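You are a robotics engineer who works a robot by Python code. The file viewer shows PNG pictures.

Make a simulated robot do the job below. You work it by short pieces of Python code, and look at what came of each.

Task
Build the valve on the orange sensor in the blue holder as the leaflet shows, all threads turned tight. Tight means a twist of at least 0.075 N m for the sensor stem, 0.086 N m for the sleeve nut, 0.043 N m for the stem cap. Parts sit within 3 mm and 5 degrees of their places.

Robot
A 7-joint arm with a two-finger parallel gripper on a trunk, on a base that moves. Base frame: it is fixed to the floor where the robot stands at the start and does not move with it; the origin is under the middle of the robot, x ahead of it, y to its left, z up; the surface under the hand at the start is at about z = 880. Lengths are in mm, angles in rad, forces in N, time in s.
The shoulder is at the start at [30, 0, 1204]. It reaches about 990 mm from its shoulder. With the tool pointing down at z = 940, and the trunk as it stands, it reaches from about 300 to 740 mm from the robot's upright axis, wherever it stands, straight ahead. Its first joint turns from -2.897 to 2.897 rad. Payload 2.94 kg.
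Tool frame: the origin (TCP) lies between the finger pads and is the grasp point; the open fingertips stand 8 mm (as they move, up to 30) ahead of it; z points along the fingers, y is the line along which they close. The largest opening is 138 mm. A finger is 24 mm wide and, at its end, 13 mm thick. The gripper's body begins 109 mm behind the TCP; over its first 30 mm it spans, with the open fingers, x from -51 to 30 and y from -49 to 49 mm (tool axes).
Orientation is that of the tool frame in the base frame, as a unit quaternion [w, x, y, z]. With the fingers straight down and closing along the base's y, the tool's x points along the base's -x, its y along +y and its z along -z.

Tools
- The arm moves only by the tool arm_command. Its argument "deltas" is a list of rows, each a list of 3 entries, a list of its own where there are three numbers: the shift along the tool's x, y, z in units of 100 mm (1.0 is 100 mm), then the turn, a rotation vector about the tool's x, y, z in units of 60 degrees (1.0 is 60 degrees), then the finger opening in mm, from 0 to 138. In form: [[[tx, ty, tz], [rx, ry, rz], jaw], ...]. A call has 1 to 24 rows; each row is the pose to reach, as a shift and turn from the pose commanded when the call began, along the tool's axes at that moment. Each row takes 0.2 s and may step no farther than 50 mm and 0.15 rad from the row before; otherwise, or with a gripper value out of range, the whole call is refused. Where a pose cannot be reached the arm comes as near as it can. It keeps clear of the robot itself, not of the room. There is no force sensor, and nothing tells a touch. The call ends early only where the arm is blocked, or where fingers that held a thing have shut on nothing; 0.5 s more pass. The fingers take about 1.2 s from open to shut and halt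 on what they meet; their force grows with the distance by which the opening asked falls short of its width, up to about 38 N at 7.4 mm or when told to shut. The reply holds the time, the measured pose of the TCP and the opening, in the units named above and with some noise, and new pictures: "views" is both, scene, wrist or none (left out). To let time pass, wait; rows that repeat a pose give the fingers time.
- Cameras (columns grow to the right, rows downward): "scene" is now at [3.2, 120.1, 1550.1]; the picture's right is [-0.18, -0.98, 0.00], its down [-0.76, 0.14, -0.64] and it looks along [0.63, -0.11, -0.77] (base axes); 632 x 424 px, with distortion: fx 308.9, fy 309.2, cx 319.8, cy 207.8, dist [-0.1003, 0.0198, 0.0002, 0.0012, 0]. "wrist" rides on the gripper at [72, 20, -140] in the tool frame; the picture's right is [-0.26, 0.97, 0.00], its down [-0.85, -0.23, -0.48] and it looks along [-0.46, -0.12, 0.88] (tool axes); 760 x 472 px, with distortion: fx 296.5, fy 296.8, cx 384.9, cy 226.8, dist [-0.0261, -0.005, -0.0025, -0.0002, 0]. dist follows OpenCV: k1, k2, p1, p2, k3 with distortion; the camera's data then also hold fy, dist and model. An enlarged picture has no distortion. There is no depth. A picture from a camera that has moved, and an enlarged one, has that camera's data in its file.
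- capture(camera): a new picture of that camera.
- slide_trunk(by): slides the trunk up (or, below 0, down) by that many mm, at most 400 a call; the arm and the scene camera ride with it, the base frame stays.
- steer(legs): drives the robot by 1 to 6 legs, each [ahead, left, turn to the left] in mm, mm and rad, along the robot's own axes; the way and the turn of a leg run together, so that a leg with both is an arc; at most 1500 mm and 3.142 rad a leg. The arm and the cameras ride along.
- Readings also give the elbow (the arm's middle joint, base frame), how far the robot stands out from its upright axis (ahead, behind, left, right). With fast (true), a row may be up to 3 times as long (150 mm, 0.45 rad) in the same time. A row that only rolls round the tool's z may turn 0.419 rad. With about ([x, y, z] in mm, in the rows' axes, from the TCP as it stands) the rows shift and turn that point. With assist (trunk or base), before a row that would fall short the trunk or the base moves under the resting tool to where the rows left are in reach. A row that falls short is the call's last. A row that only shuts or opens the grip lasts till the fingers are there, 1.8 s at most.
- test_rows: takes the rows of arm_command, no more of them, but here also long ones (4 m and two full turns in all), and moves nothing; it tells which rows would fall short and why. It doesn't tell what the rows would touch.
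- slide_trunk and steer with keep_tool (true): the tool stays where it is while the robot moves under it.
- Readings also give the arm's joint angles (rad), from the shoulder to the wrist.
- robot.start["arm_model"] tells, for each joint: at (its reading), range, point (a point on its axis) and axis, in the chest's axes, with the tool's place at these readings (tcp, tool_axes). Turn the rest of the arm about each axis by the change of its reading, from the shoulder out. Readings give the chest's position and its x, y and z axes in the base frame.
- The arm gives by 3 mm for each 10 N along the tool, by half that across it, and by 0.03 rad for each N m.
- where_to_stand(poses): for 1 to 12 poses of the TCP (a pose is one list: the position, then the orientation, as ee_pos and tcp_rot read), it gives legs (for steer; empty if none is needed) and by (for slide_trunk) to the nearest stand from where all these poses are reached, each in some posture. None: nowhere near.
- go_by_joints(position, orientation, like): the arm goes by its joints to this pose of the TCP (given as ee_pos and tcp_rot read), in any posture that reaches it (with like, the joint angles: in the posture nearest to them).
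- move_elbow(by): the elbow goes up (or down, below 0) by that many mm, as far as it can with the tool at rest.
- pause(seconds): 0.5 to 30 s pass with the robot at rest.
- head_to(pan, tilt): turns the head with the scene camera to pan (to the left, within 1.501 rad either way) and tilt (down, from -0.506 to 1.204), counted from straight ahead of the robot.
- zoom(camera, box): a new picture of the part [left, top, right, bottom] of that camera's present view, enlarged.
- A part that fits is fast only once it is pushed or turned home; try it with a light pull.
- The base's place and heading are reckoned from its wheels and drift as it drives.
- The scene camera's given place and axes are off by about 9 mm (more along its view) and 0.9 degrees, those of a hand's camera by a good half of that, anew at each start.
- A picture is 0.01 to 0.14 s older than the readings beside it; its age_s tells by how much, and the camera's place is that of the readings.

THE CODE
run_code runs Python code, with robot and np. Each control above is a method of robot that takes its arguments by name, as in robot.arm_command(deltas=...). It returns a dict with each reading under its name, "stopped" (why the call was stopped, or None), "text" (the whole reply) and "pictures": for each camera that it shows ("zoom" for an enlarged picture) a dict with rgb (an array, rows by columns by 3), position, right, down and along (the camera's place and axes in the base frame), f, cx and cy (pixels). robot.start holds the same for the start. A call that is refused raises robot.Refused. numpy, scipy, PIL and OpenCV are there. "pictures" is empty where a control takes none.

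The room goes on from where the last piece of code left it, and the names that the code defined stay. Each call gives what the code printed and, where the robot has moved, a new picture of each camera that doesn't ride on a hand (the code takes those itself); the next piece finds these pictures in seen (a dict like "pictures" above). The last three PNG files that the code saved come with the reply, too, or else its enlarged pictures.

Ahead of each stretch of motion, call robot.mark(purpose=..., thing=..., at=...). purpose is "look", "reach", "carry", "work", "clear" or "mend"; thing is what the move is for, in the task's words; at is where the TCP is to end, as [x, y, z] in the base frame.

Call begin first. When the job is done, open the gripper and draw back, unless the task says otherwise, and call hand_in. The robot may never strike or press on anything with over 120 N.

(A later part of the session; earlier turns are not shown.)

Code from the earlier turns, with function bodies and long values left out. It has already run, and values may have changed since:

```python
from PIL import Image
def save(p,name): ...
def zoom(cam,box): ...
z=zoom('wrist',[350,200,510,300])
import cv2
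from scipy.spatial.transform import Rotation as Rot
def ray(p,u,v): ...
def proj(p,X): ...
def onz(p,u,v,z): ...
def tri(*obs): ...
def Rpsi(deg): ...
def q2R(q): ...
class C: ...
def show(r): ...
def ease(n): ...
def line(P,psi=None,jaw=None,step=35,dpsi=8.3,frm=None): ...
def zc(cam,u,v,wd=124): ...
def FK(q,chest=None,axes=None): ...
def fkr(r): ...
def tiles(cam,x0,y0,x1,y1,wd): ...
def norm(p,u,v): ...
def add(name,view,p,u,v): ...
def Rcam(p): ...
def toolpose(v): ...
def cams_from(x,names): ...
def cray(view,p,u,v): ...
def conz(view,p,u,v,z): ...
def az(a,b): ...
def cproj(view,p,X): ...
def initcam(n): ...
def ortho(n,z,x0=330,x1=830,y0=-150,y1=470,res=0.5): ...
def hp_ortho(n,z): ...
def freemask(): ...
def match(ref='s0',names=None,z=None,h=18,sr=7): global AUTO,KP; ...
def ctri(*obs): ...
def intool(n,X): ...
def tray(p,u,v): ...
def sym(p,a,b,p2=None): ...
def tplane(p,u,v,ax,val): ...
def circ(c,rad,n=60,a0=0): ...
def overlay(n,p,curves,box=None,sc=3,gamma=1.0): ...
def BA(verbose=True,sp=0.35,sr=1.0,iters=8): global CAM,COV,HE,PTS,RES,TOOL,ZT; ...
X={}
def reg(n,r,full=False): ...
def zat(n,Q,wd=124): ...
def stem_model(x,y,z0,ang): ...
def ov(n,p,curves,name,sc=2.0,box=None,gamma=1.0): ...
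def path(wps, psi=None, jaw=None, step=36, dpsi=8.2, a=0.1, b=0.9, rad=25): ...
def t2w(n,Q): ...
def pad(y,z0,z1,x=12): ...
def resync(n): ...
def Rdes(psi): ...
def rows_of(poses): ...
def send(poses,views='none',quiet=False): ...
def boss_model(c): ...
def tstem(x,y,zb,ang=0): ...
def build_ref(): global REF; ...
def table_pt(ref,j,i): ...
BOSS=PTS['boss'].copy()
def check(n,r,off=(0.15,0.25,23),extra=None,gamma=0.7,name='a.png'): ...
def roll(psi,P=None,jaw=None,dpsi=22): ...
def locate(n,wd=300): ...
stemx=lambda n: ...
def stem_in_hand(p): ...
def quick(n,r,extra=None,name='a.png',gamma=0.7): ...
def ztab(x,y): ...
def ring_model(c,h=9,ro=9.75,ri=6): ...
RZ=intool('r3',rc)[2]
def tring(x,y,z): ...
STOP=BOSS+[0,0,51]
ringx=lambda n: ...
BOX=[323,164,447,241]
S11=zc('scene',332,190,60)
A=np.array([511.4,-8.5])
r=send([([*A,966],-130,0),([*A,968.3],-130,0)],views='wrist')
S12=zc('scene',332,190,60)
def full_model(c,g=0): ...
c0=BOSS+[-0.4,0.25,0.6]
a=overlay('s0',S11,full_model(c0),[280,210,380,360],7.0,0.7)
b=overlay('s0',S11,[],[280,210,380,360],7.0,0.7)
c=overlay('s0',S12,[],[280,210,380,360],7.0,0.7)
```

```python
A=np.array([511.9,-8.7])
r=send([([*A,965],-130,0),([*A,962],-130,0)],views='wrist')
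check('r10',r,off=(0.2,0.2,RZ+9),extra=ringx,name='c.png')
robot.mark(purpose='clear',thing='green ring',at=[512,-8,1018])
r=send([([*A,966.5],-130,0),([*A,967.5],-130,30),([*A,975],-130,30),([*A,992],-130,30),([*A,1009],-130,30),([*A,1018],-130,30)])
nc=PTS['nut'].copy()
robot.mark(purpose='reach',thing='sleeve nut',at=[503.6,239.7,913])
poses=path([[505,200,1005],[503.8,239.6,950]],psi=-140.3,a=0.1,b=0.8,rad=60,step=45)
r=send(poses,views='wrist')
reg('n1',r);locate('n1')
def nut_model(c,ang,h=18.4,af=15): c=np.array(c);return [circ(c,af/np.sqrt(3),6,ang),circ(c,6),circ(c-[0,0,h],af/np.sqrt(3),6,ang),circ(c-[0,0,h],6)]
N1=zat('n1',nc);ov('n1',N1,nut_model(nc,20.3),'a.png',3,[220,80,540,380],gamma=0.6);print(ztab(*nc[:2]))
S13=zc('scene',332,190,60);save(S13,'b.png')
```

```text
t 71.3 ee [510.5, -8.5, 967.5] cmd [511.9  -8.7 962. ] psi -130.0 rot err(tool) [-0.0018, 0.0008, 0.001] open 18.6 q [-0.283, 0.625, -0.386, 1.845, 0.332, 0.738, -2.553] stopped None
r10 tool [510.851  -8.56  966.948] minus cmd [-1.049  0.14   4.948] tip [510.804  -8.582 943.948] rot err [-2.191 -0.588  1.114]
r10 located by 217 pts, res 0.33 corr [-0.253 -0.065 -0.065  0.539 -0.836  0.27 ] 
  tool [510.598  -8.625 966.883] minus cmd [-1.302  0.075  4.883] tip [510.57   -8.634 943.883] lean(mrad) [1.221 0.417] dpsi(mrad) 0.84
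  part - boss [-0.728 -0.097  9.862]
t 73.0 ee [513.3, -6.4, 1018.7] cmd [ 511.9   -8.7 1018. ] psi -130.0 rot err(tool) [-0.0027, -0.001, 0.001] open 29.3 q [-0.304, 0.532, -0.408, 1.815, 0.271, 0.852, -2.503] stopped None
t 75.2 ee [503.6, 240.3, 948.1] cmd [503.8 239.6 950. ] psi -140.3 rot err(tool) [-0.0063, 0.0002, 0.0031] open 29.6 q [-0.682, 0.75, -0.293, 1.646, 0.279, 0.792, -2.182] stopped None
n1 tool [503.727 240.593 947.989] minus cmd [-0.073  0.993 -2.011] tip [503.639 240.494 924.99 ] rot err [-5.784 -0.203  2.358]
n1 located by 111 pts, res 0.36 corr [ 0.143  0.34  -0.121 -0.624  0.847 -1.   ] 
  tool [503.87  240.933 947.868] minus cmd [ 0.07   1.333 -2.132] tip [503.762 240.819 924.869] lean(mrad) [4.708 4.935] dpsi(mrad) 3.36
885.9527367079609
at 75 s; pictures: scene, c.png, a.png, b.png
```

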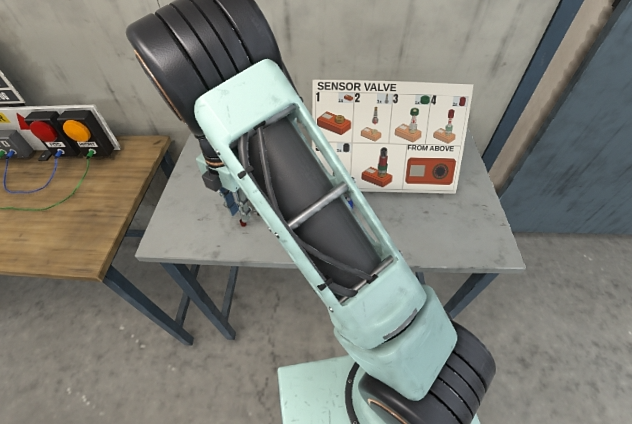

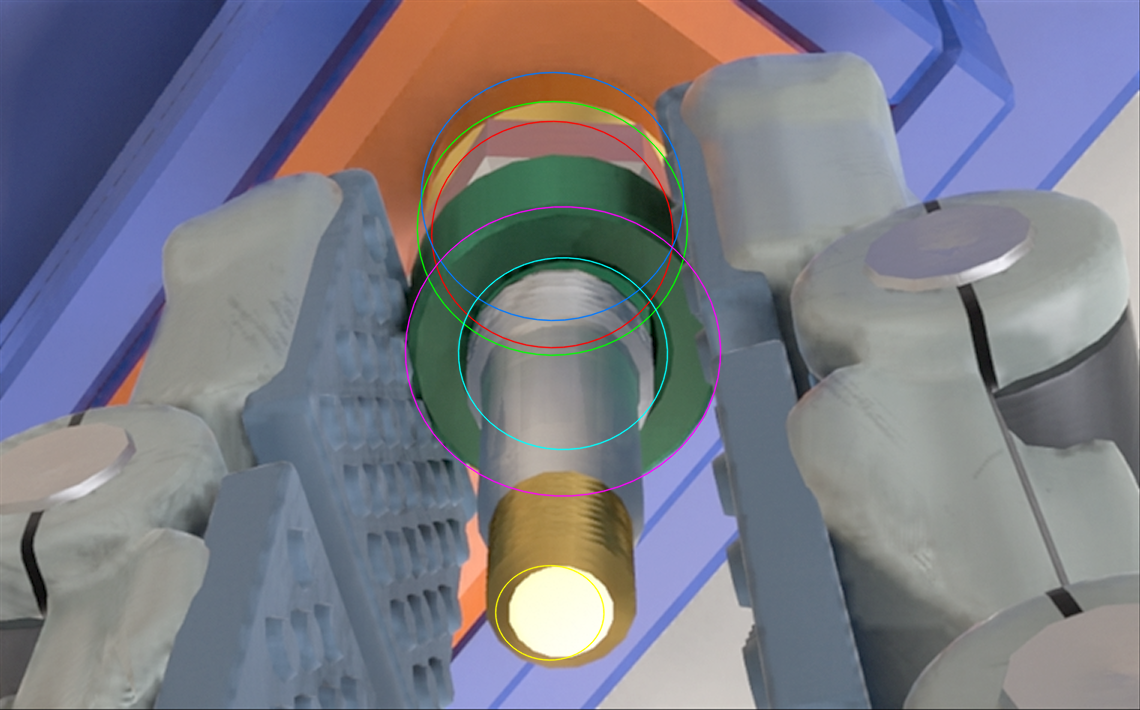

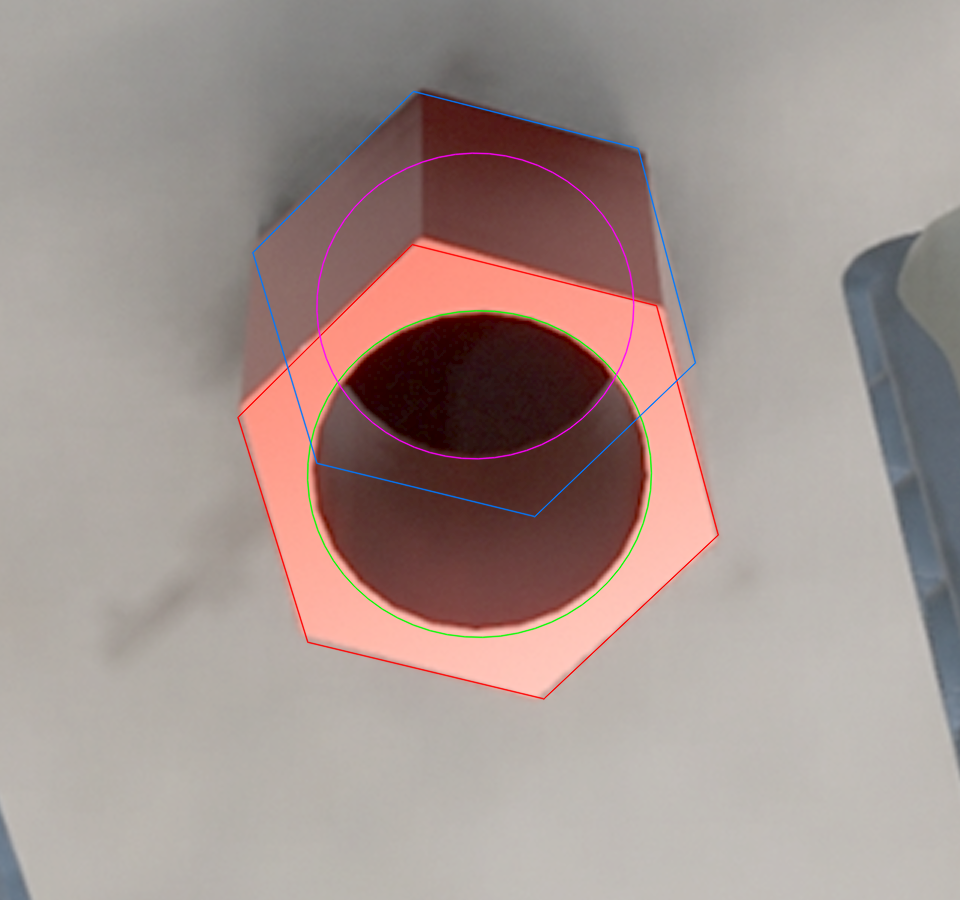

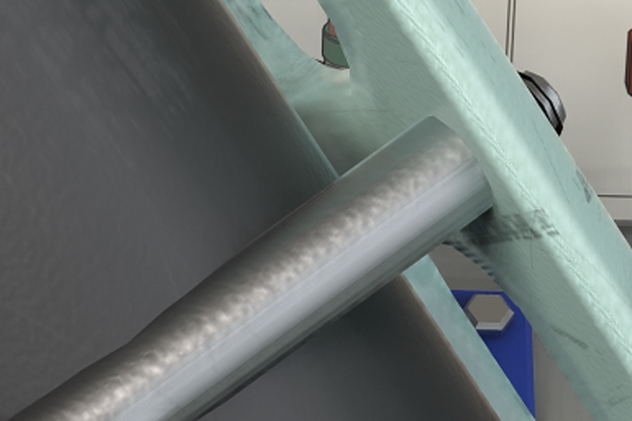

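```python
nc=conz('n1',N1,220+480.5/3,80+470/3,904.0);print(nc)
A=np.array([503.85,238.7])
r=send([([*A,941],-140,30),([*A,927],-140,24),([*A,917],-140,24),([*A,913.5],-140,24)],views='wrist')
reg('n2',r);locate('n2');print('nut top in tool',intool('n2',nc))
N2=zoom('wrist',BOX);ov('n2',N2,nut_model(nc,19.8,18),'a.png',1.5,gamma=0.6)
```

```text
[503.635 239.583 904.   ]
t 76.3 ee [502.9, 240.7, 912.6] cmd [503.85 238.7  913.5 ] psi -140.0 rot err(tool) [-0.0051, -0.0024, -0.0021] open 24.6 q [-0.66, 0.812, -0.264, 1.649, 0.29, 0.723, -2.19] stopped None
n2 tool [503.529 240.328 912.946] minus cmd [-0.321  1.628 -0.554] tip [503.443 240.279 889.946] rot err [-4.049 -1.506 -1.388]
n2 located by 94 pts, res 0.37 corr [ 0.457  0.146  0.227 -0.154 -1.068 -0.53 ] 
  tool [503.986 240.474 913.172] minus cmd [ 0.136  1.774 -0.328] tip [503.924 240.421 890.172] lean(mrad) [2.688 2.289] dpsi(mrad) -0.86
nut top in tool [0.308 0.876 9.175]
at 76 s; pictures: scene, a.png
```

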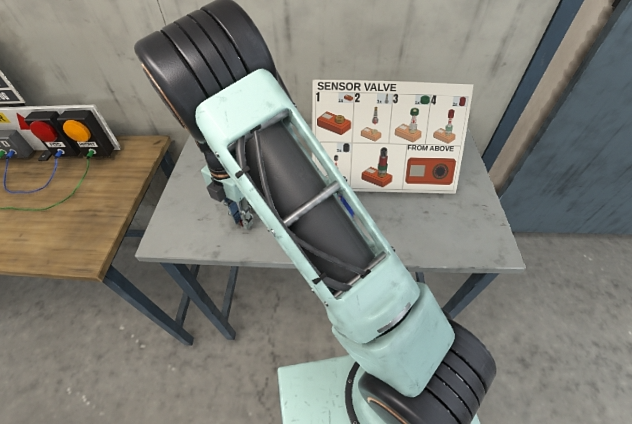

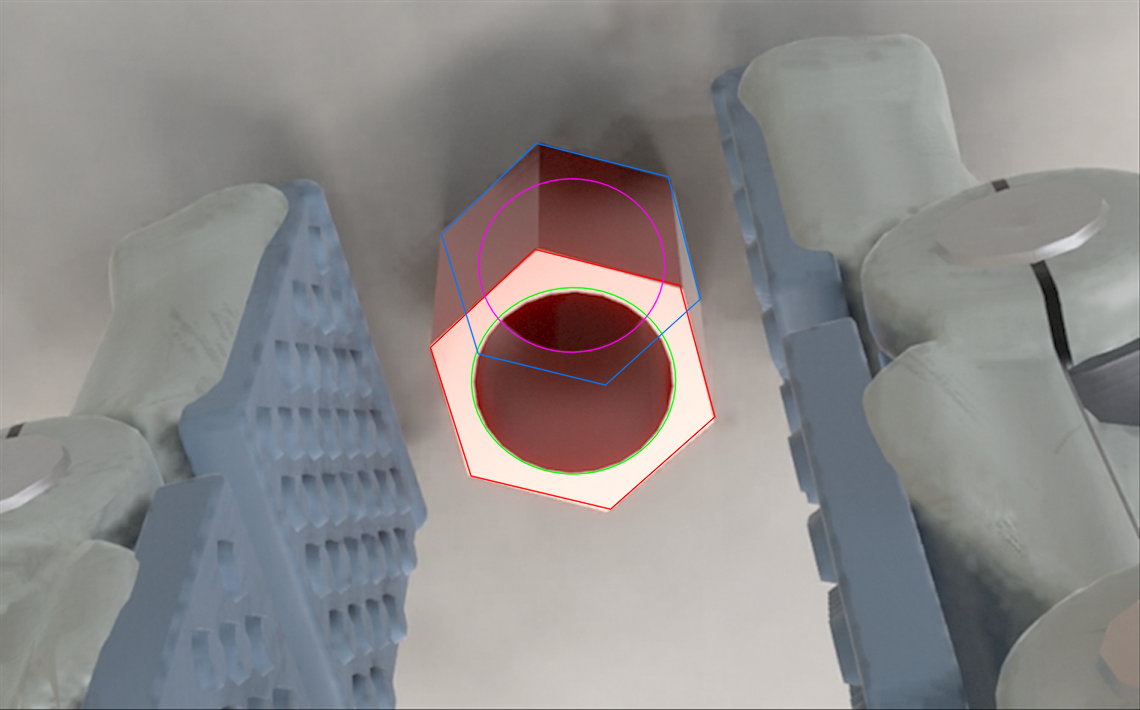

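```python
P=C.P+[-0.2,-0.7,-0.3]
r=send([(P,-140,19),(P,-140,0)],views='wrist')
reg('n3',r);locate('n3');NZ=intool('n3',nc)[2];print('nut top in tool',intool('n3',nc));N3=zoom('wrist',BOX)
assert 13.5<r['opening']<16.5
robot.mark(purpose='carry',thing='sleeve nut',at=[511.2,-8.6,985])
poses=path([[503.7,238,960],[507,110,1020],[512.6,-9.6,1020]],psi=-150,a=0.15,b=0.9,rad=45,step=42)
r=send(poses,views='wrist')
def tnut(x,y,z,a=0): return [circ([x,y,z],8.66,6,a),circ([x,y,z],5.8),circ([x,y,z+18],8.66,6,a)]
NO=np.array([0.1,0.2,NZ])
nutx=lambda n:[t2w(n,c) for c in tnut(*NO)]+[circ(STOP,2.7)]
BOX=[323,152,447,229]
check('n4',r,off=NO+[0,0,18],extra=lambda n:nutx(n)+[circ(BOSS+[0,0,19],9.5),circ(BOSS+[0,0,25],4.75)])
ov('n3',N3,[t2w('n3',c) for c in tnut(*NO)],'b.png',1.5,gamma=0.7)
S14=zc('scene',332,190,60);ov('s0',S14,[t2w('n4',c) for c in tnut(*NO)[::2]]+[circ(STOP,2.7),circ(BOSS-[0,0,1],9)],'c.png',3,[180,30,480,360])
```

```text
t 77.6 ee [502.2, 238.9, 913.3] cmd [503.65 238.   913.2 ] psi -140.0 rot err(tool) [-0.0051, -0.0024, -0.0021] open 15.2 q [-0.674, 0.812, -0.284, 1.655, 0.312, 0.724, -2.21] stopped None
n3 tool [502.647 239.223 913.154] minus cmd [-1.003  1.223 -0.046] tip [502.55  239.182 890.154] rot err [-4.088 -2.089 -3.063]
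n3 located by 98 pts, res 0.37 corr [ 0.876  0.107 -0.271  0.07  -1.981 -0.772] 
  tool [503.523 239.33  912.883] minus cmd [-0.127  1.33  -0.317] tip [503.471 239.291 889.883] lean(mrad) [2.246 1.722] dpsi(mrad) -2.29
nut top in tool [-0.071 -0.29   8.882]
t 80.1 ee [512.2, -8.8, 1019.8] cmd [ 512.6   -9.6 1020. ] psi -150.0 rot err(tool) [-0.0039, 0.001, 0.0003] open 15.2 q [-0.257, 0.52, -0.346, 1.815, 0.22, 0.845, -2.813] stopped None
n4 tool [ 512.363   -8.507 1020.019] minus cmd [-0.237  1.093  0.019] tip [512.348  -8.625 997.02 ] rot err [-4.777  2.013 -0.716]
n4 located by 296 pts, res 0.25 corr [-0.253 -0.496 -0.263  3.314 -0.021 -1.677] 
  tool [ 512.11    -9.003 1019.757] minus cmd [-0.49   0.597 -0.243] tip [512.096  -9.045 996.757] lean(mrad) [0.628 1.829] dpsi(mrad) 0.96
  part - boss [ 0.806 -0.457 58.58 ]
at 80 s; pictures: scene, a.png, b.png, c.png
```

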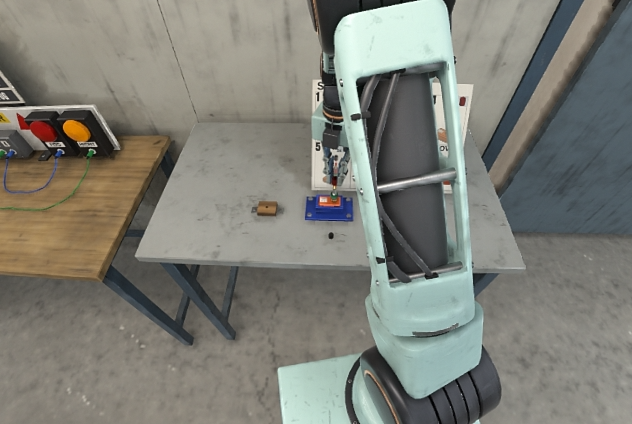

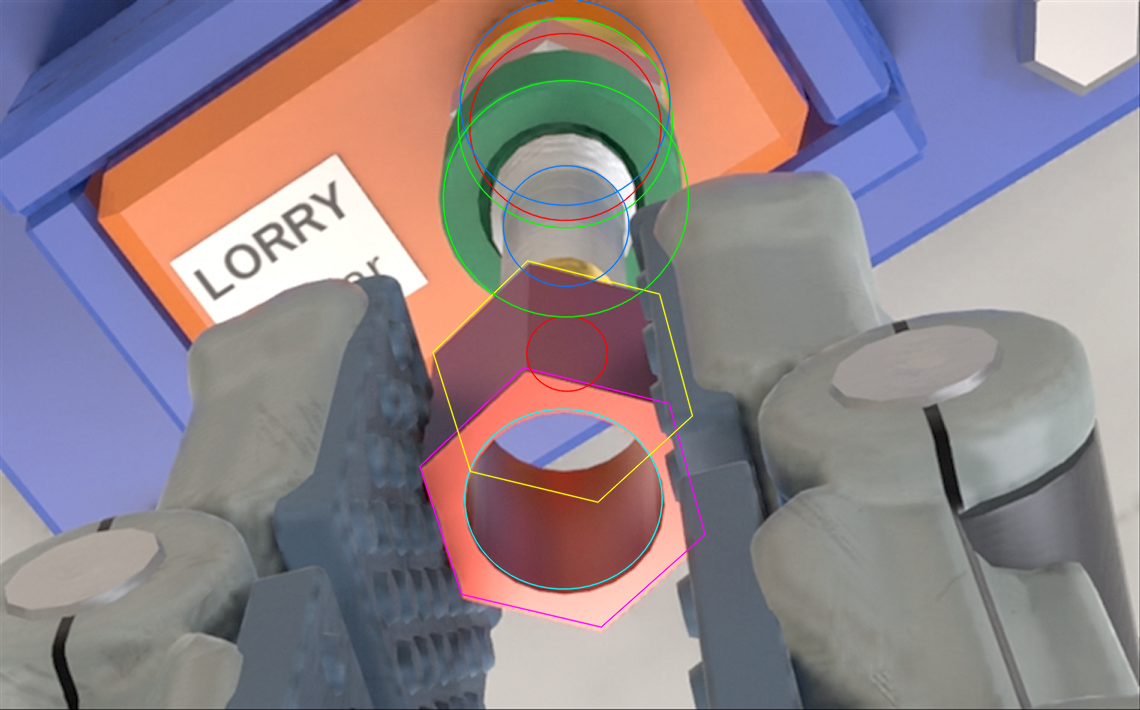

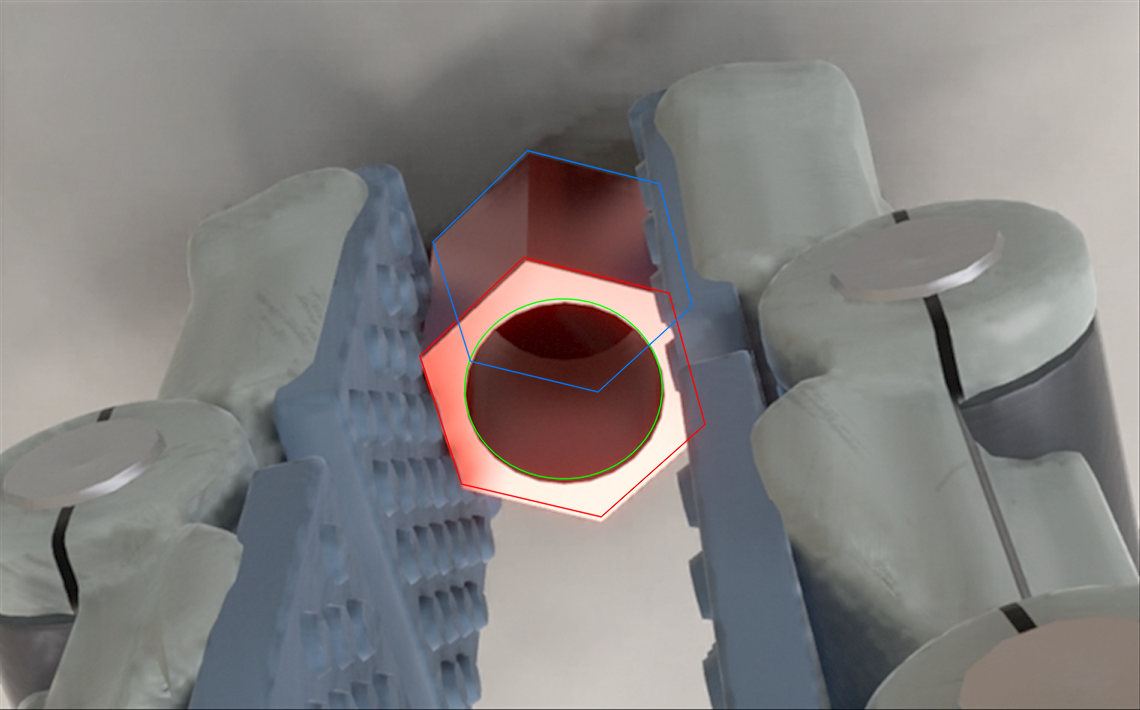

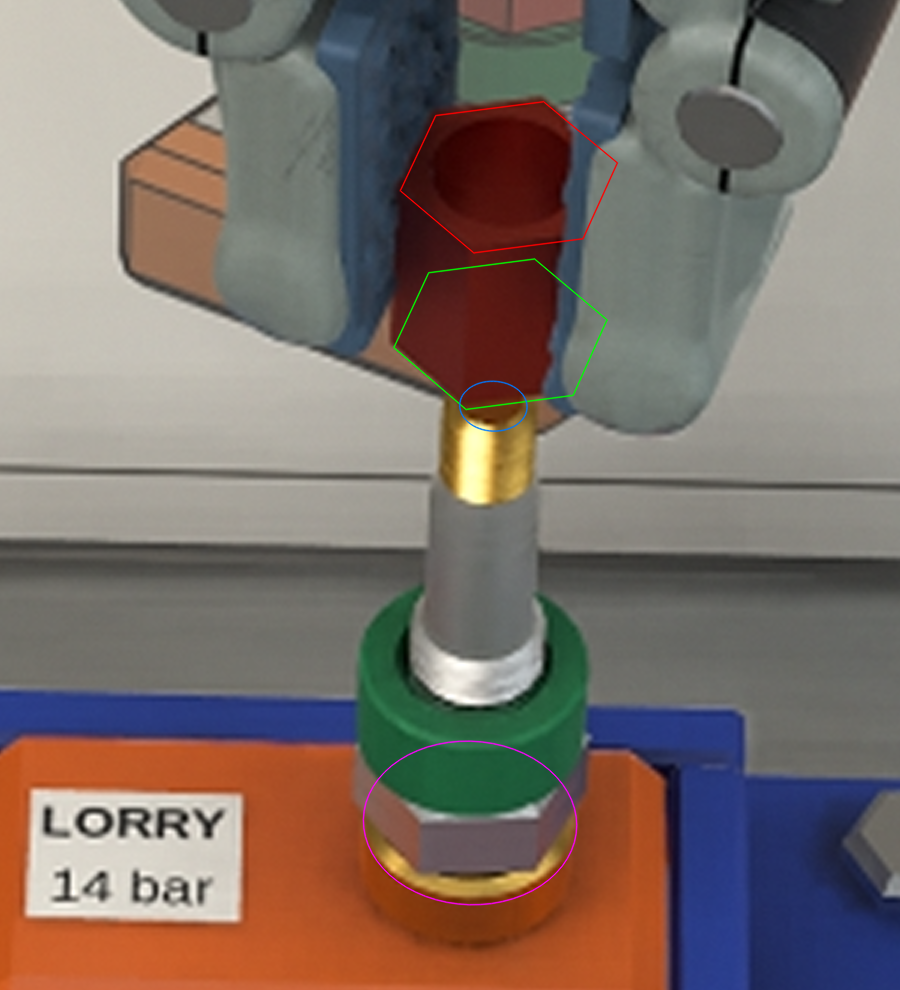

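```python
NO=np.array([-0.1,0.2,NZ]);BOX=[323,164,447,241]
A=np.array([512.0,-9.1])
r=send([([*A,1016],-150,0),([*A,1009.5],-150,0),([*A,1005],-150,0)],views='wrist')
nutx2=lambda n:[t2w(n,c) for c in tnut(*NO)[:1]]+[circ(STOP,2.7),circ(BOSS+[0,0,18.5],9.5)]
check('n5',r,off=NO+[0,0,18],extra=nutx2)
```

```text
t 81.0 ee [511.9, -9.2, 1005.2] cmd [ 512.    -9.1 1005. ] psi -150.0 rot err(tool) [-0.0039, 0.001, 0.0003] open 15.2 q [-0.246, 0.543, -0.333, 1.829, 0.229, 0.808, -2.819] stopped None
n5 tool [ 511.452   -8.176 1004.867] minus cmd [-0.548  0.924 -0.133] tip [511.426  -8.278 981.867] rot err [-4.411  1.238  0.509]
n5 located by 292 pts, res 0.25 corr [-0.075 -0.399  0.396 -0.154 -0.915 -1.17 ] 
  tool [ 511.377   -8.575 1005.263] minus cmd [-0.623  0.525  0.263] tip [511.372  -8.68  982.263] lean(mrad) [0.225 4.592] dpsi(mrad) 1.68
  part - boss [-0.089 -0.002 44.086]
at 81 s; pictures: scene, a.png
```

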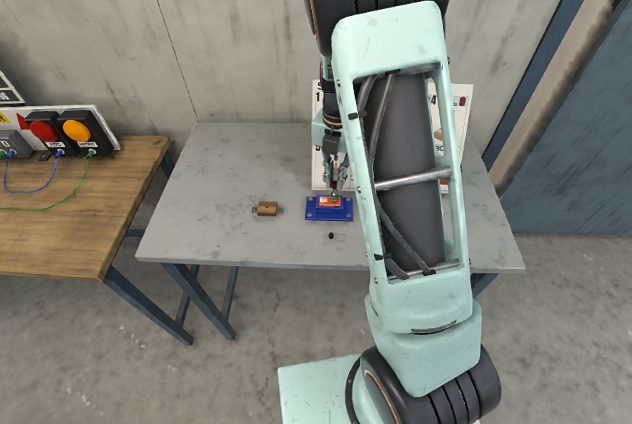

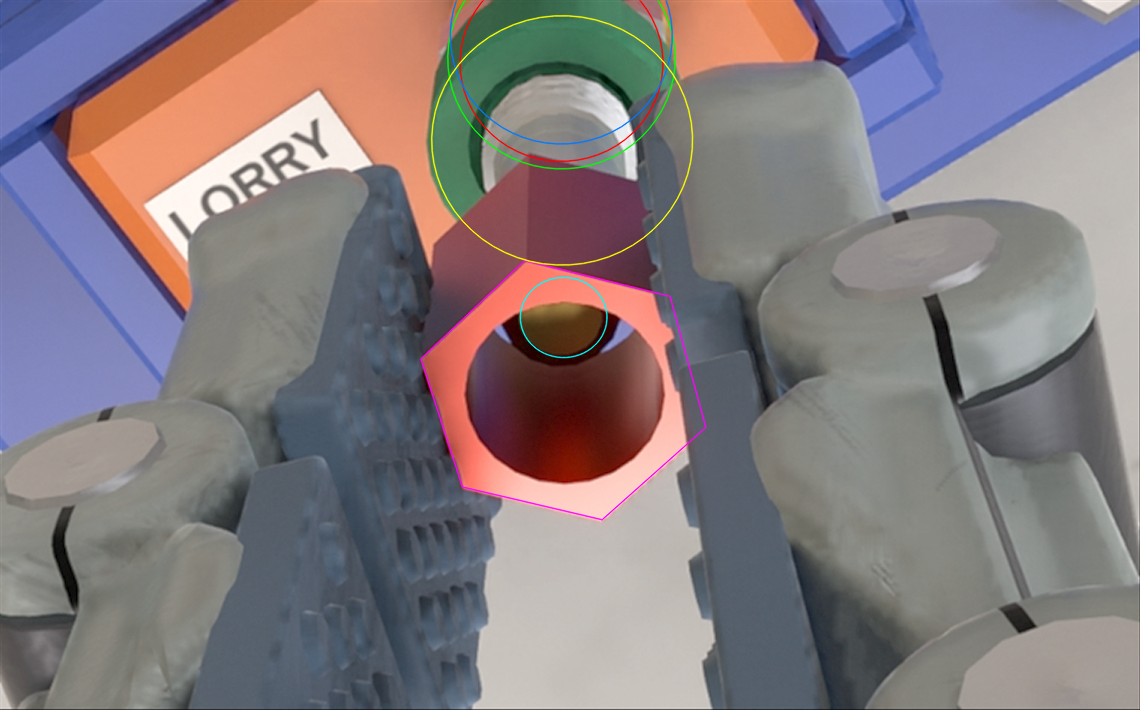

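```python
A=np.array([512.15,-9.0])
r=send([([*A,1001.5],-150,0),([*A,995],-150,0),([*A,989],-150,0),([*A,985.5],-150,0),([*A,983.2],-150,0)],views='wrist')
check('n6',r,off=NO+[0,0,18],extra=nutx2)
```

```text
t 82.5 ee [511.6, -8.6, 984.7] cmd [512.15  -9.   983.2 ] psi -150.0 rot err(tool) [-0.0033, 0.003, 0.0003] open 15.2 q [-0.195, 0.571, -0.265, 1.841, 0.201, 0.756, -2.794] stopped None
n6 tool [511.43   -7.921 984.04 ] minus cmd [-0.72   1.079  0.84 ] tip [511.436  -8.049 961.04 ] rot err [-4.703  3.     0.507]
n6 located by 272 pts, res 0.29 corr [-0.602 -0.144  0.444  0.693 -0.372 -1.028] 
  tool [510.828  -8.065 984.484] minus cmd [-1.322  0.935  1.284] tip [510.842  -8.177 961.484] lean(mrad) [-0.612  4.881] dpsi(mrad) 1.54
  part - boss [-0.616  0.5   23.307]
at 82 s; pictures: scene, a.png
```

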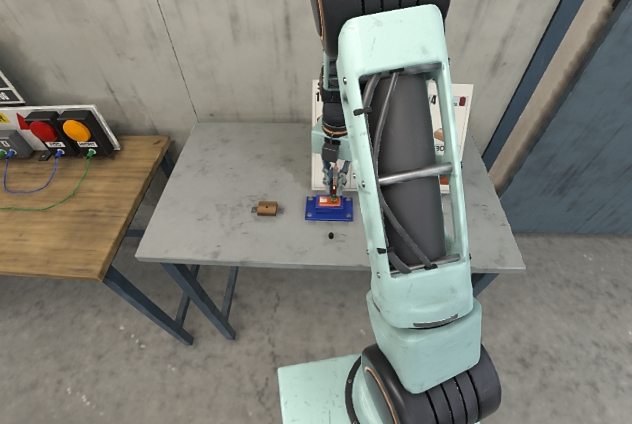

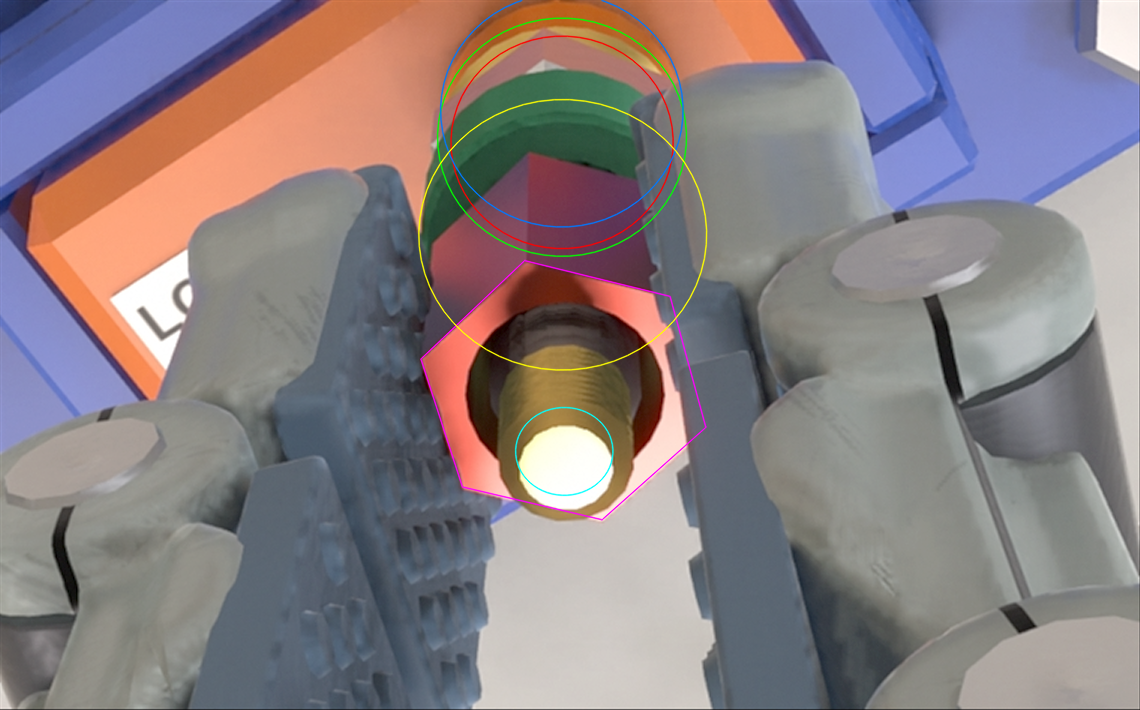

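```python
robot.mark(purpose='work',thing='sleeve nut',at=[511.2,-8.7,980.3])
r=send(line([512.1,-9.3,981.6],207,0,dpsi=23,frm=([512.15,-9.2,982.6],C.psi,0)),views='wrist')
check('n7',r,off=NO+[0,0,18],extra=nutx2)
```

```text
t 86.3 ee [511.9, -6.5, 983.9] cmd [512.1  -9.3 981.6] psi 207.0 rot err(tool) [0.0005, 0.0019, 0.0013] open 15.2 q [-0.873, 1.175, -1.391, 1.84, 1.223, 1.306, 2.728] stopped None
n7 tool [511.482  -7.64  983.576] minus cmd [-0.618  1.66   1.976] tip [511.46   -7.667 960.576] rot err [-1.465 -0.332  0.415]
n7 located by 265 pts, res 0.31 corr [-0.536 -1.095 -0.169  0.694 -2.562  7.115] 
  tool [510.946  -8.735 983.407] minus cmd [-1.154  0.565  1.807] tip [510.983  -8.745 960.407] lean(mrad) [-1.607  0.458] dpsi(mrad) -6.7
  part - boss [-0.463 -0.062 22.229]
at 86 s; pictures: scene, a.png
```

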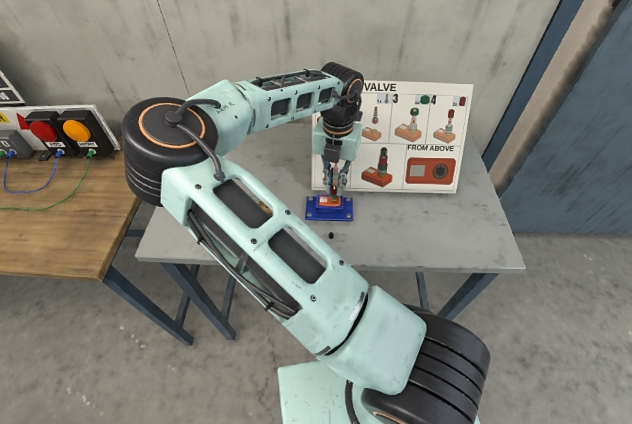

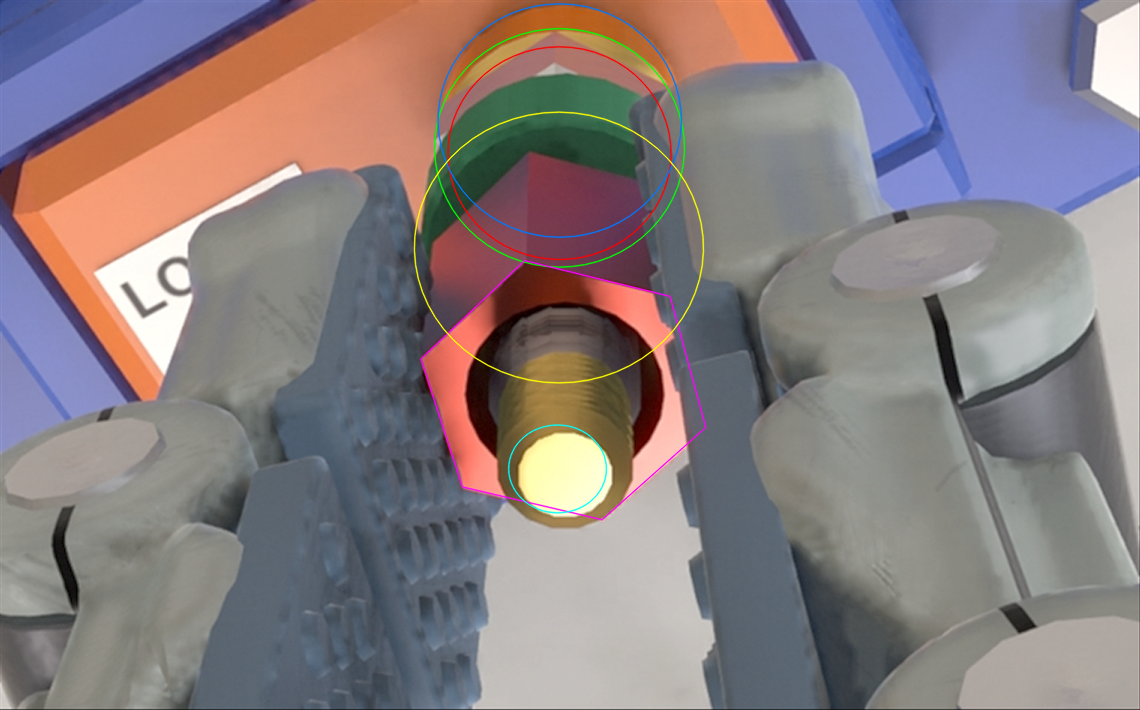

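```python
def stroke(n,prev,jopen,jshut,psi_end,pitch=1.0,back=360,press=0.3):
    P0,R0_=TOOL[prev];axis=P0+R0_@[0,0,18]
    true_psi=C.psi+np.degrees(Rot.from_matrix(Rpsi(C.psi).T@R0_).as_rotvec()[2])
    psi0=true_psi-back
    P=np.array([axis[0]-0.1,axis[1]-0.2,P0[2]-0.9])
    r=send([(C.P,C.psi,jopen)]+line(P,psi0,jopen,dpsi=23,frm=(C.P,C.psi,jopen)),views='wrist')
    assert not r['stopped']
    reg(n+'o',r);P1,R1=locate(n+'o');X[n+'o']['z']=zoom('wrist',BOX)
    d=axis-(P1+R1@[0,0,18]);print('  correction',d);assert np.abs(d).max()<2.5
    P=C.P+d*[0.9,0.9,0.7];zf=P0[2]-0.5-press
    poses=[(P,psi0,jopen-5),(P,psi0,jshut)]+line([*FWD,zf-pitch*(psi_end-psi0)/360],psi_end,jshut,dpsi=23,frm=([*((P[:2]+FWD)/2),zf],psi0,jshut))
    r=send(poses,views='wrist');assert not r['stopped']
    return r
FWD=np.array([512.1,-9.3])
r=stroke('n8','n7',26,0,207)
check('n8',r,off=NO+[0,0,18],extra=nutx2,name='a.png')
assert 14.5<r['opening']<15.9 and abs(TOOL['n8'][0][2]-982.4)<0.7
r=stroke('n9','n8',26,0,207)
check('n9',r,off=NO+[0,0,18],extra=nutx2,name='b.png')
```

```text
t 90.6 ee [509.2, -9.0, 983.4] cmd [510.875  -8.943 982.507] psi -153.4 rot err(tool) [-0.0039, 0.0009, -0.0066] open 26.0 q [-0.182, 0.569, -0.25, 1.843, 0.188, 0.754, -2.852] stopped None
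n8o tool [509.653  -8.116 983.224] minus cmd [-1.223  0.827  0.717] tip [509.602  -8.238 960.224] rot err [-5.733  0.388 -7.243]
n8o located by 258 pts, res 0.3 corr [ 0.173 -0.254 -0.035  0.02  -0.929 -2.851] 
  tool [509.826  -8.37  983.189] minus cmd [-1.05   0.573  0.682] tip [509.796  -8.491 960.19 ] lean(mrad) [1.289 5.282] dpsi(mrad) -4.39
  correction [ 1.173 -0.278  0.218]
t 95.0 ee [512.0, -8.8, 982.4] cmd [512.1    -9.3   981.606] psi 207.0 rot err(tool) [0.0005, 0.0019, 0.0013] open 15.1 q [-0.871, 1.161, -1.377, 1.841, 1.213, 1.29, 2.733] stopped None
n8 tool [511.315  -7.933 981.834] minus cmd [-0.785  1.367  0.228] tip [511.333  -7.934 958.834] rot err [0.298 0.751 0.2  ]
n8 located by 257 pts, res 0.3 corr [-0.091 -0.557  0.45  -1.076 -0.203  5.002] 
  tool [511.224  -8.49  982.285] minus cmd [-0.876  0.81   0.678] tip [511.247  -8.517 959.285] lean(mrad) [-1.011  1.147] dpsi(mrad) -4.8
  part - boss [-0.202  0.164 21.107]
t 99.3 ee [512.2, -8.3, 981.9] cmd [511.142  -8.711 981.385] psi -153.3 rot err(tool) [-0.0034, 0.0029, -0.0041] open 25.9 q [-0.133, 0.567, -0.185, 1.84, 0.141, 0.745, -2.808] stopped None
n9o tool [511.655  -7.352 981.811] minus cmd [0.512 1.359 0.426] tip [511.671  -7.438 958.811] rot err [-3.046  2.325 -4.384]
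n9o located by 257 pts, res 0.3 corr [-0.34  -0.131 -0.068  0.615  0.128 -8.504] 
  tool [511.314  -7.483 981.743] minus cmd [0.172 1.228 0.358] tip [511.327  -7.556 958.743] lean(mrad) [-0.558  3.155] dpsi(mrad) 4.12
  correction [-0.082 -0.971  0.542]
t 104.1 ee [512.0, -9.1, 982.6] cmd [512.1    -9.3   980.484] psi 207.0 rot err(tool) [0.0029, 0.0034, -0.0007] open 15.0 q [-0.867, 1.15, -1.365, 1.847, 1.211, 1.272, 2.73] stopped None
n9 tool [511.282  -9.34  981.171] minus cmd [-0.818 -0.04   0.687] tip [511.398  -9.323 958.171] rot err [ 2.916  4.173 -1.152]
n9 located by 258 pts, res 0.31 corr [-0.377  0.31   0.046 -0.096 -1.506 -0.587] 
  tool [510.904  -9.03  981.216] minus cmd [-1.196  0.27   0.733] tip [511.055  -9.016 958.217] lean(mrad) [-6.547 -0.607] dpsi(mrad) -0.57
  part - boss [-0.373 -0.327 20.038]
at 104 s; pictures: scene, a.png, b.png
```

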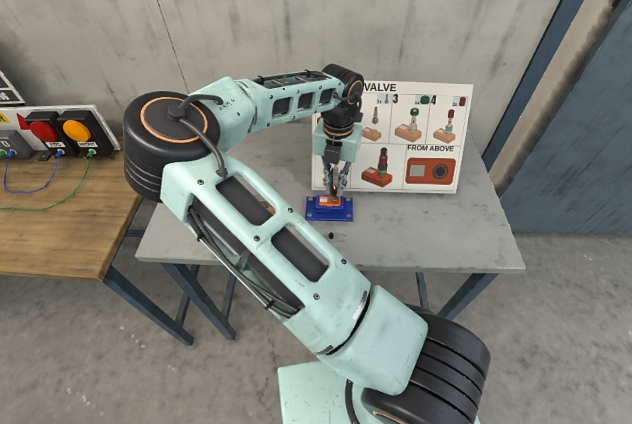

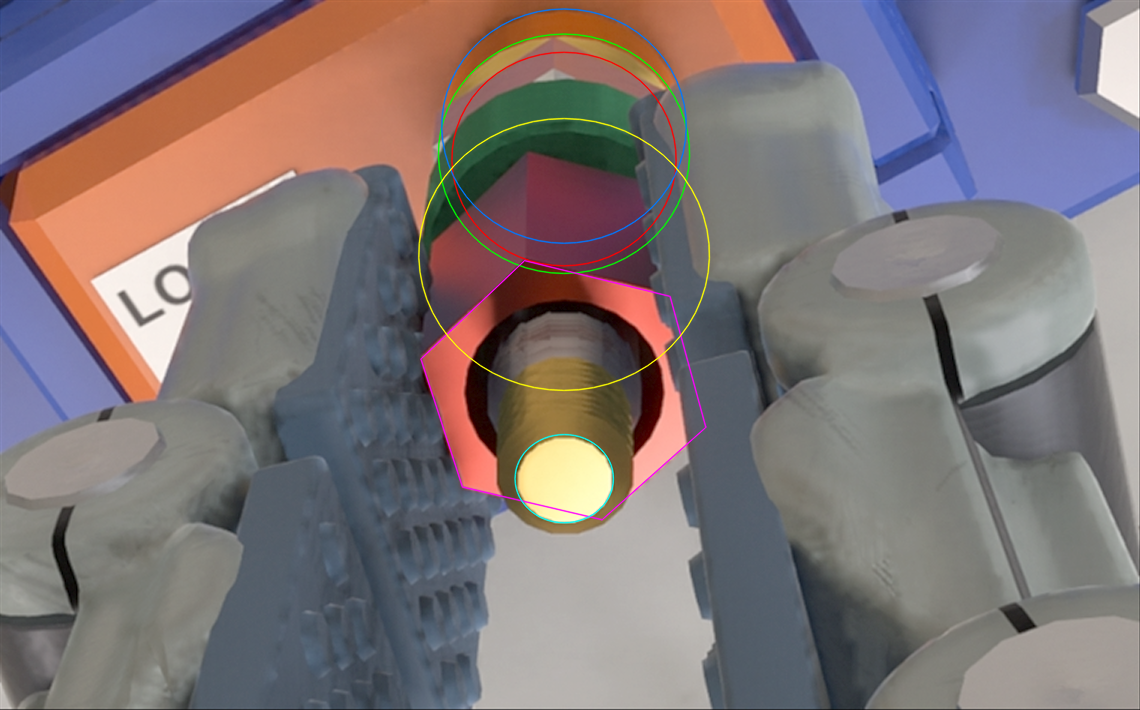

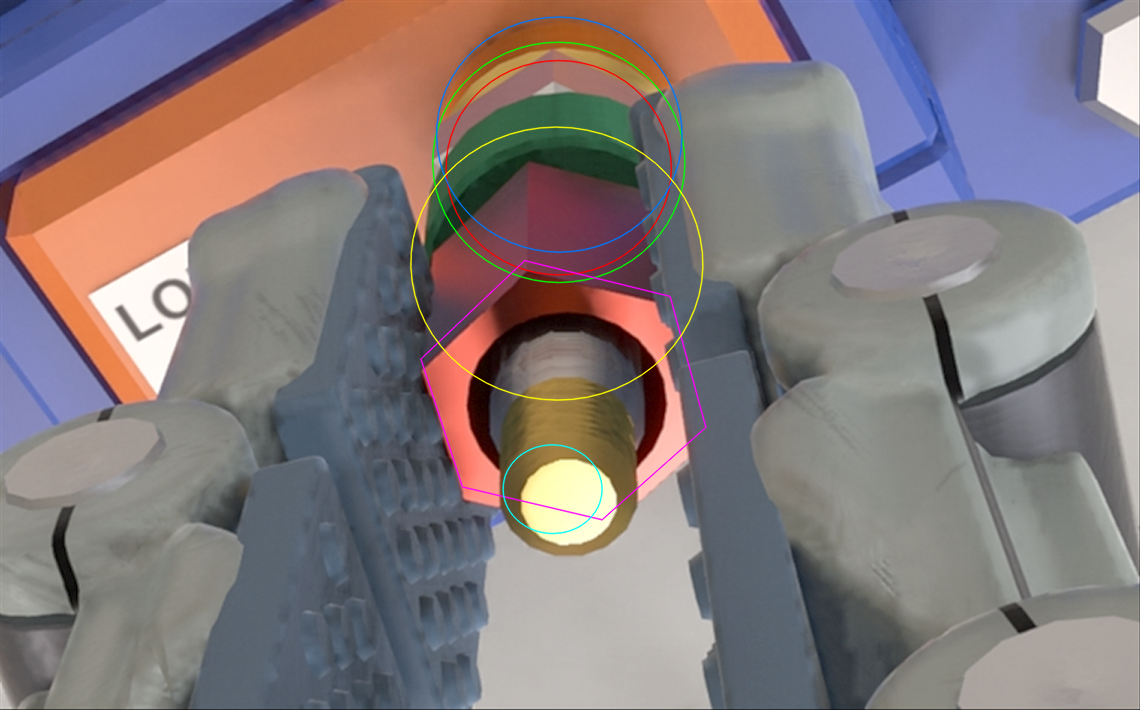

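```python
def top_px(p):
    # centre of the bright top of the stem, by its polygon outline
    return None
def stroke(n,prev,jopen,jshut,psi_end,pitch=1.0,back=360,press=0.3,off=(0,0)):
    P0,R0_=TOOL[prev];axis=P0+R0_@[off[0],off[1],18]
    true_psi=C.psi+np.degrees(Rot.from_matrix(Rpsi(C.psi).T@R0_).as_rotvec()[2])
    psi0=true_psi-back
    P=np.array([axis[0]+0.1,axis[1]-0.4,P0[2]-0.7])
    r=send([(C.P,C.psi,jopen)]+line(P,psi0,jopen,dpsi=23,frm=(C.P,C.psi,jopen)),views='wrist')
    assert not r['stopped']
    reg(n+'o',r);P1,R1=locate(n+'o');X[n+'o']['z']=zoom('wrist',BOX)
    d=axis-(P1+R1@[0,0,18]);print('  correction',d);assert np.abs(d).max()<2.5
    P=C.P+d*[0.8,0.7,0.7];zf=P0[2]-0.5-press
    poses=[(P,psi0,jopen-5),(P,psi0,jshut)]+line([*FWD,zf-pitch*(psi_end-psi0)/360],psi_end,jshut,dpsi=23,frm=([*((P[:2]+FWD)/2),zf],psi0,jshut))
    r=send(poses,views='wrist');assert not r['stopped']
    return r
r=stroke('n10','n9',26,0,207,back=240,off=(-0.7,0))
check('n10',r,off=NO+[0,0,18],extra=nutx2,name='a.png')
```

```text
t 107.4 ee [509.6, -8.8, 981.3] cmd [510.498  -9.101 980.516] psi -33.0 rot err(tool) [0.0006, -0.0019, 0.0007] open 25.9 q [-0.504, 0.668, -0.682, 1.85, 0.564, 0.822, -1.044] stopped None
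n10o tool [509.454  -8.78  980.681] minus cmd [-1.045  0.321  0.164] tip [509.517  -8.76  957.681] rot err [ 0.772 -2.785  0.079]
n10o located by 190 pts, res 0.27 corr [ 0.501 -0.763 -0.058 -2.66  -0.94   0.672] 
  tool [509.955  -9.543 980.623] minus cmd [-0.544 -0.441  0.107] tip [510.04   -9.584 957.623] lean(mrad) [-3.696  1.788] dpsi(mrad) -0.6
  correction [0.377 0.873 0.59 ]
t 111.1 ee [512.0, -8.7, 981.3] cmd [512.1   -9.3  979.75] psi 207.0 rot err(tool) [-0.0009, -0.0039, 0.0071] open 15.5 q [-0.862, 1.152, -1.358, 1.836, 1.203, 1.276, 2.745] stopped None
n10 tool [511.776  -8.397 980.797] minus cmd [-0.324  0.903  1.048] tip [511.697  -8.39  957.797] rot err [-1.294 -3.213  5.299]
n10 located by 262 pts, res 0.31 corr [-0.794  0.079 -0.757 -1.585 -6.977  4.762] 
  tool [510.982  -8.318 980.04 ] minus cmd [-1.118  0.982  0.29 ] tip [511.063  -8.348 957.04 ] lean(mrad) [-3.529  1.27 ] dpsi(mrad) 0.54
  part - boss [-0.377  0.334 18.862]
at 111 s; pictures: scene, a.png
```

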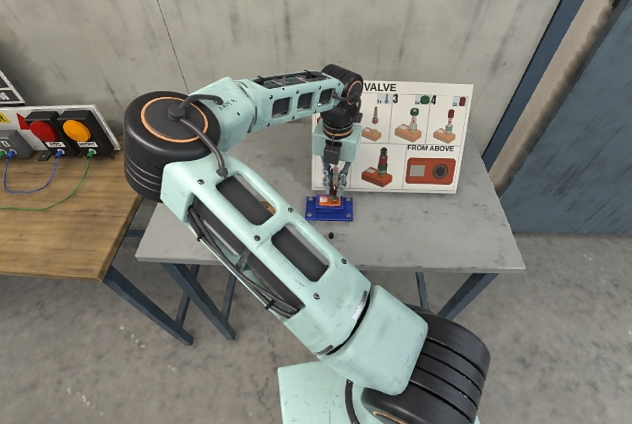

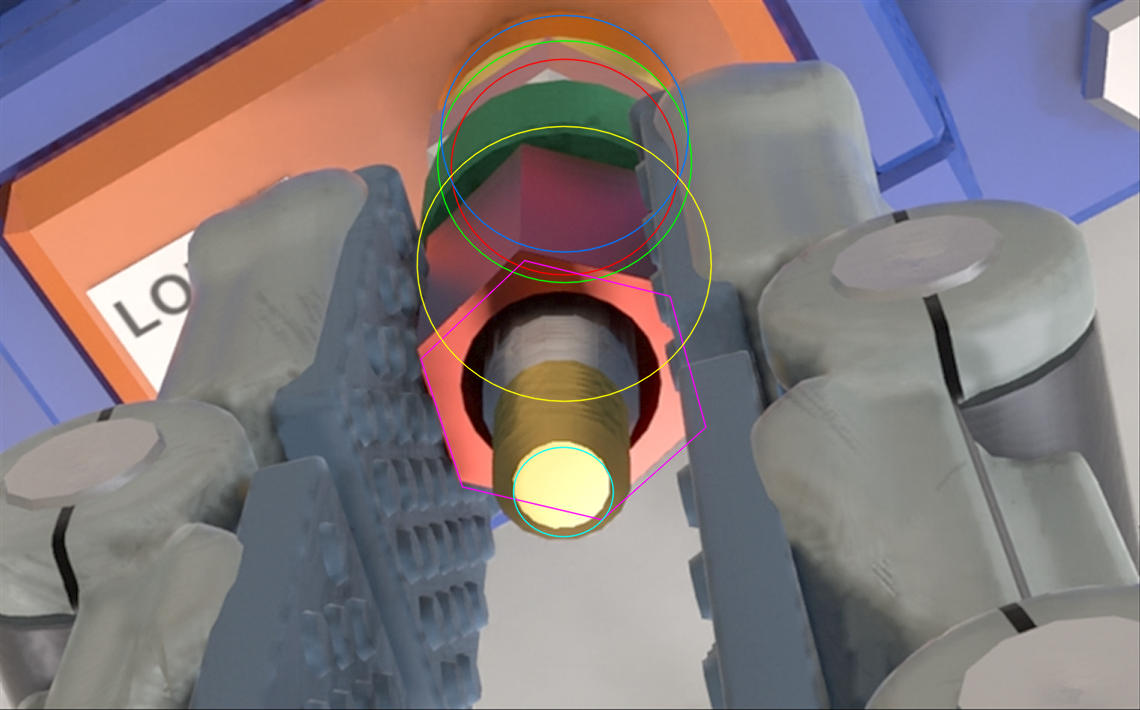

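```python
FWD=np.array([511.9,-9.0])
r=stroke('n11','n10',26,0,49,back=300,off=(0.5,0))
check('n11',r,off=NO+[0,0,18],extra=nutx2,name='a.png')
```

```text
t 115.1 ee [512.3, -9.5, 978.2] cmd [511.591  -8.969 979.34 ] psi -93.0 rot err(tool) [-0.0001, 0.0028, -0.0047] open 26.1 q [-0.328, 0.611, -0.442, 1.843, 0.358, 0.764, -1.929] stopped None
n11o tool [511.725  -9.028 978.721] minus cmd [ 0.134 -0.059 -0.619] tip [511.753  -9.077 955.721] rot err [ 1.112  2.213 -2.448]
n11o located by 135 pts, res 0.2 corr [-0.256  1.256  0.343 -1.256 -1.392  1.46 ] 
  tool [511.469  -7.772 979.063] minus cmd [-0.122  1.196 -0.277] tip [511.529  -7.85  956.064] lean(mrad) [-2.624  3.404] dpsi(mrad) -3.91
  correction [-0.025 -0.735  0.978]
t 118.2 ee [511.0, -8.6, 979.5] cmd [511.9    -9.    978.846] psi 49.0 rot err(tool) [0.0063, -0.0007, -0.0013] open 15.1 q [-0.71, 0.836, -0.998, 1.838, 0.85, 0.97, 0.187] stopped None
n11 tool [510.941  -7.989 979.466] minus cmd [-0.959  1.011  0.621] tip [510.875  -8.097 956.467] rot err [ 5.232 -1.666 -0.169]
n11 located by 112 pts, res 0.41 corr [ 0.604 -0.819  0.363 -0.992  0.4    9.065] 
  tool [511.545  -8.808 979.829] minus cmd [-0.355  0.192  0.983] tip [511.471  -8.939 956.829] lean(mrad) [3.207 5.709] dpsi(mrad) -9.23
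  part - boss [ 0.401 -0.084 18.651]
at 118 s; pictures: scene, a.png
```

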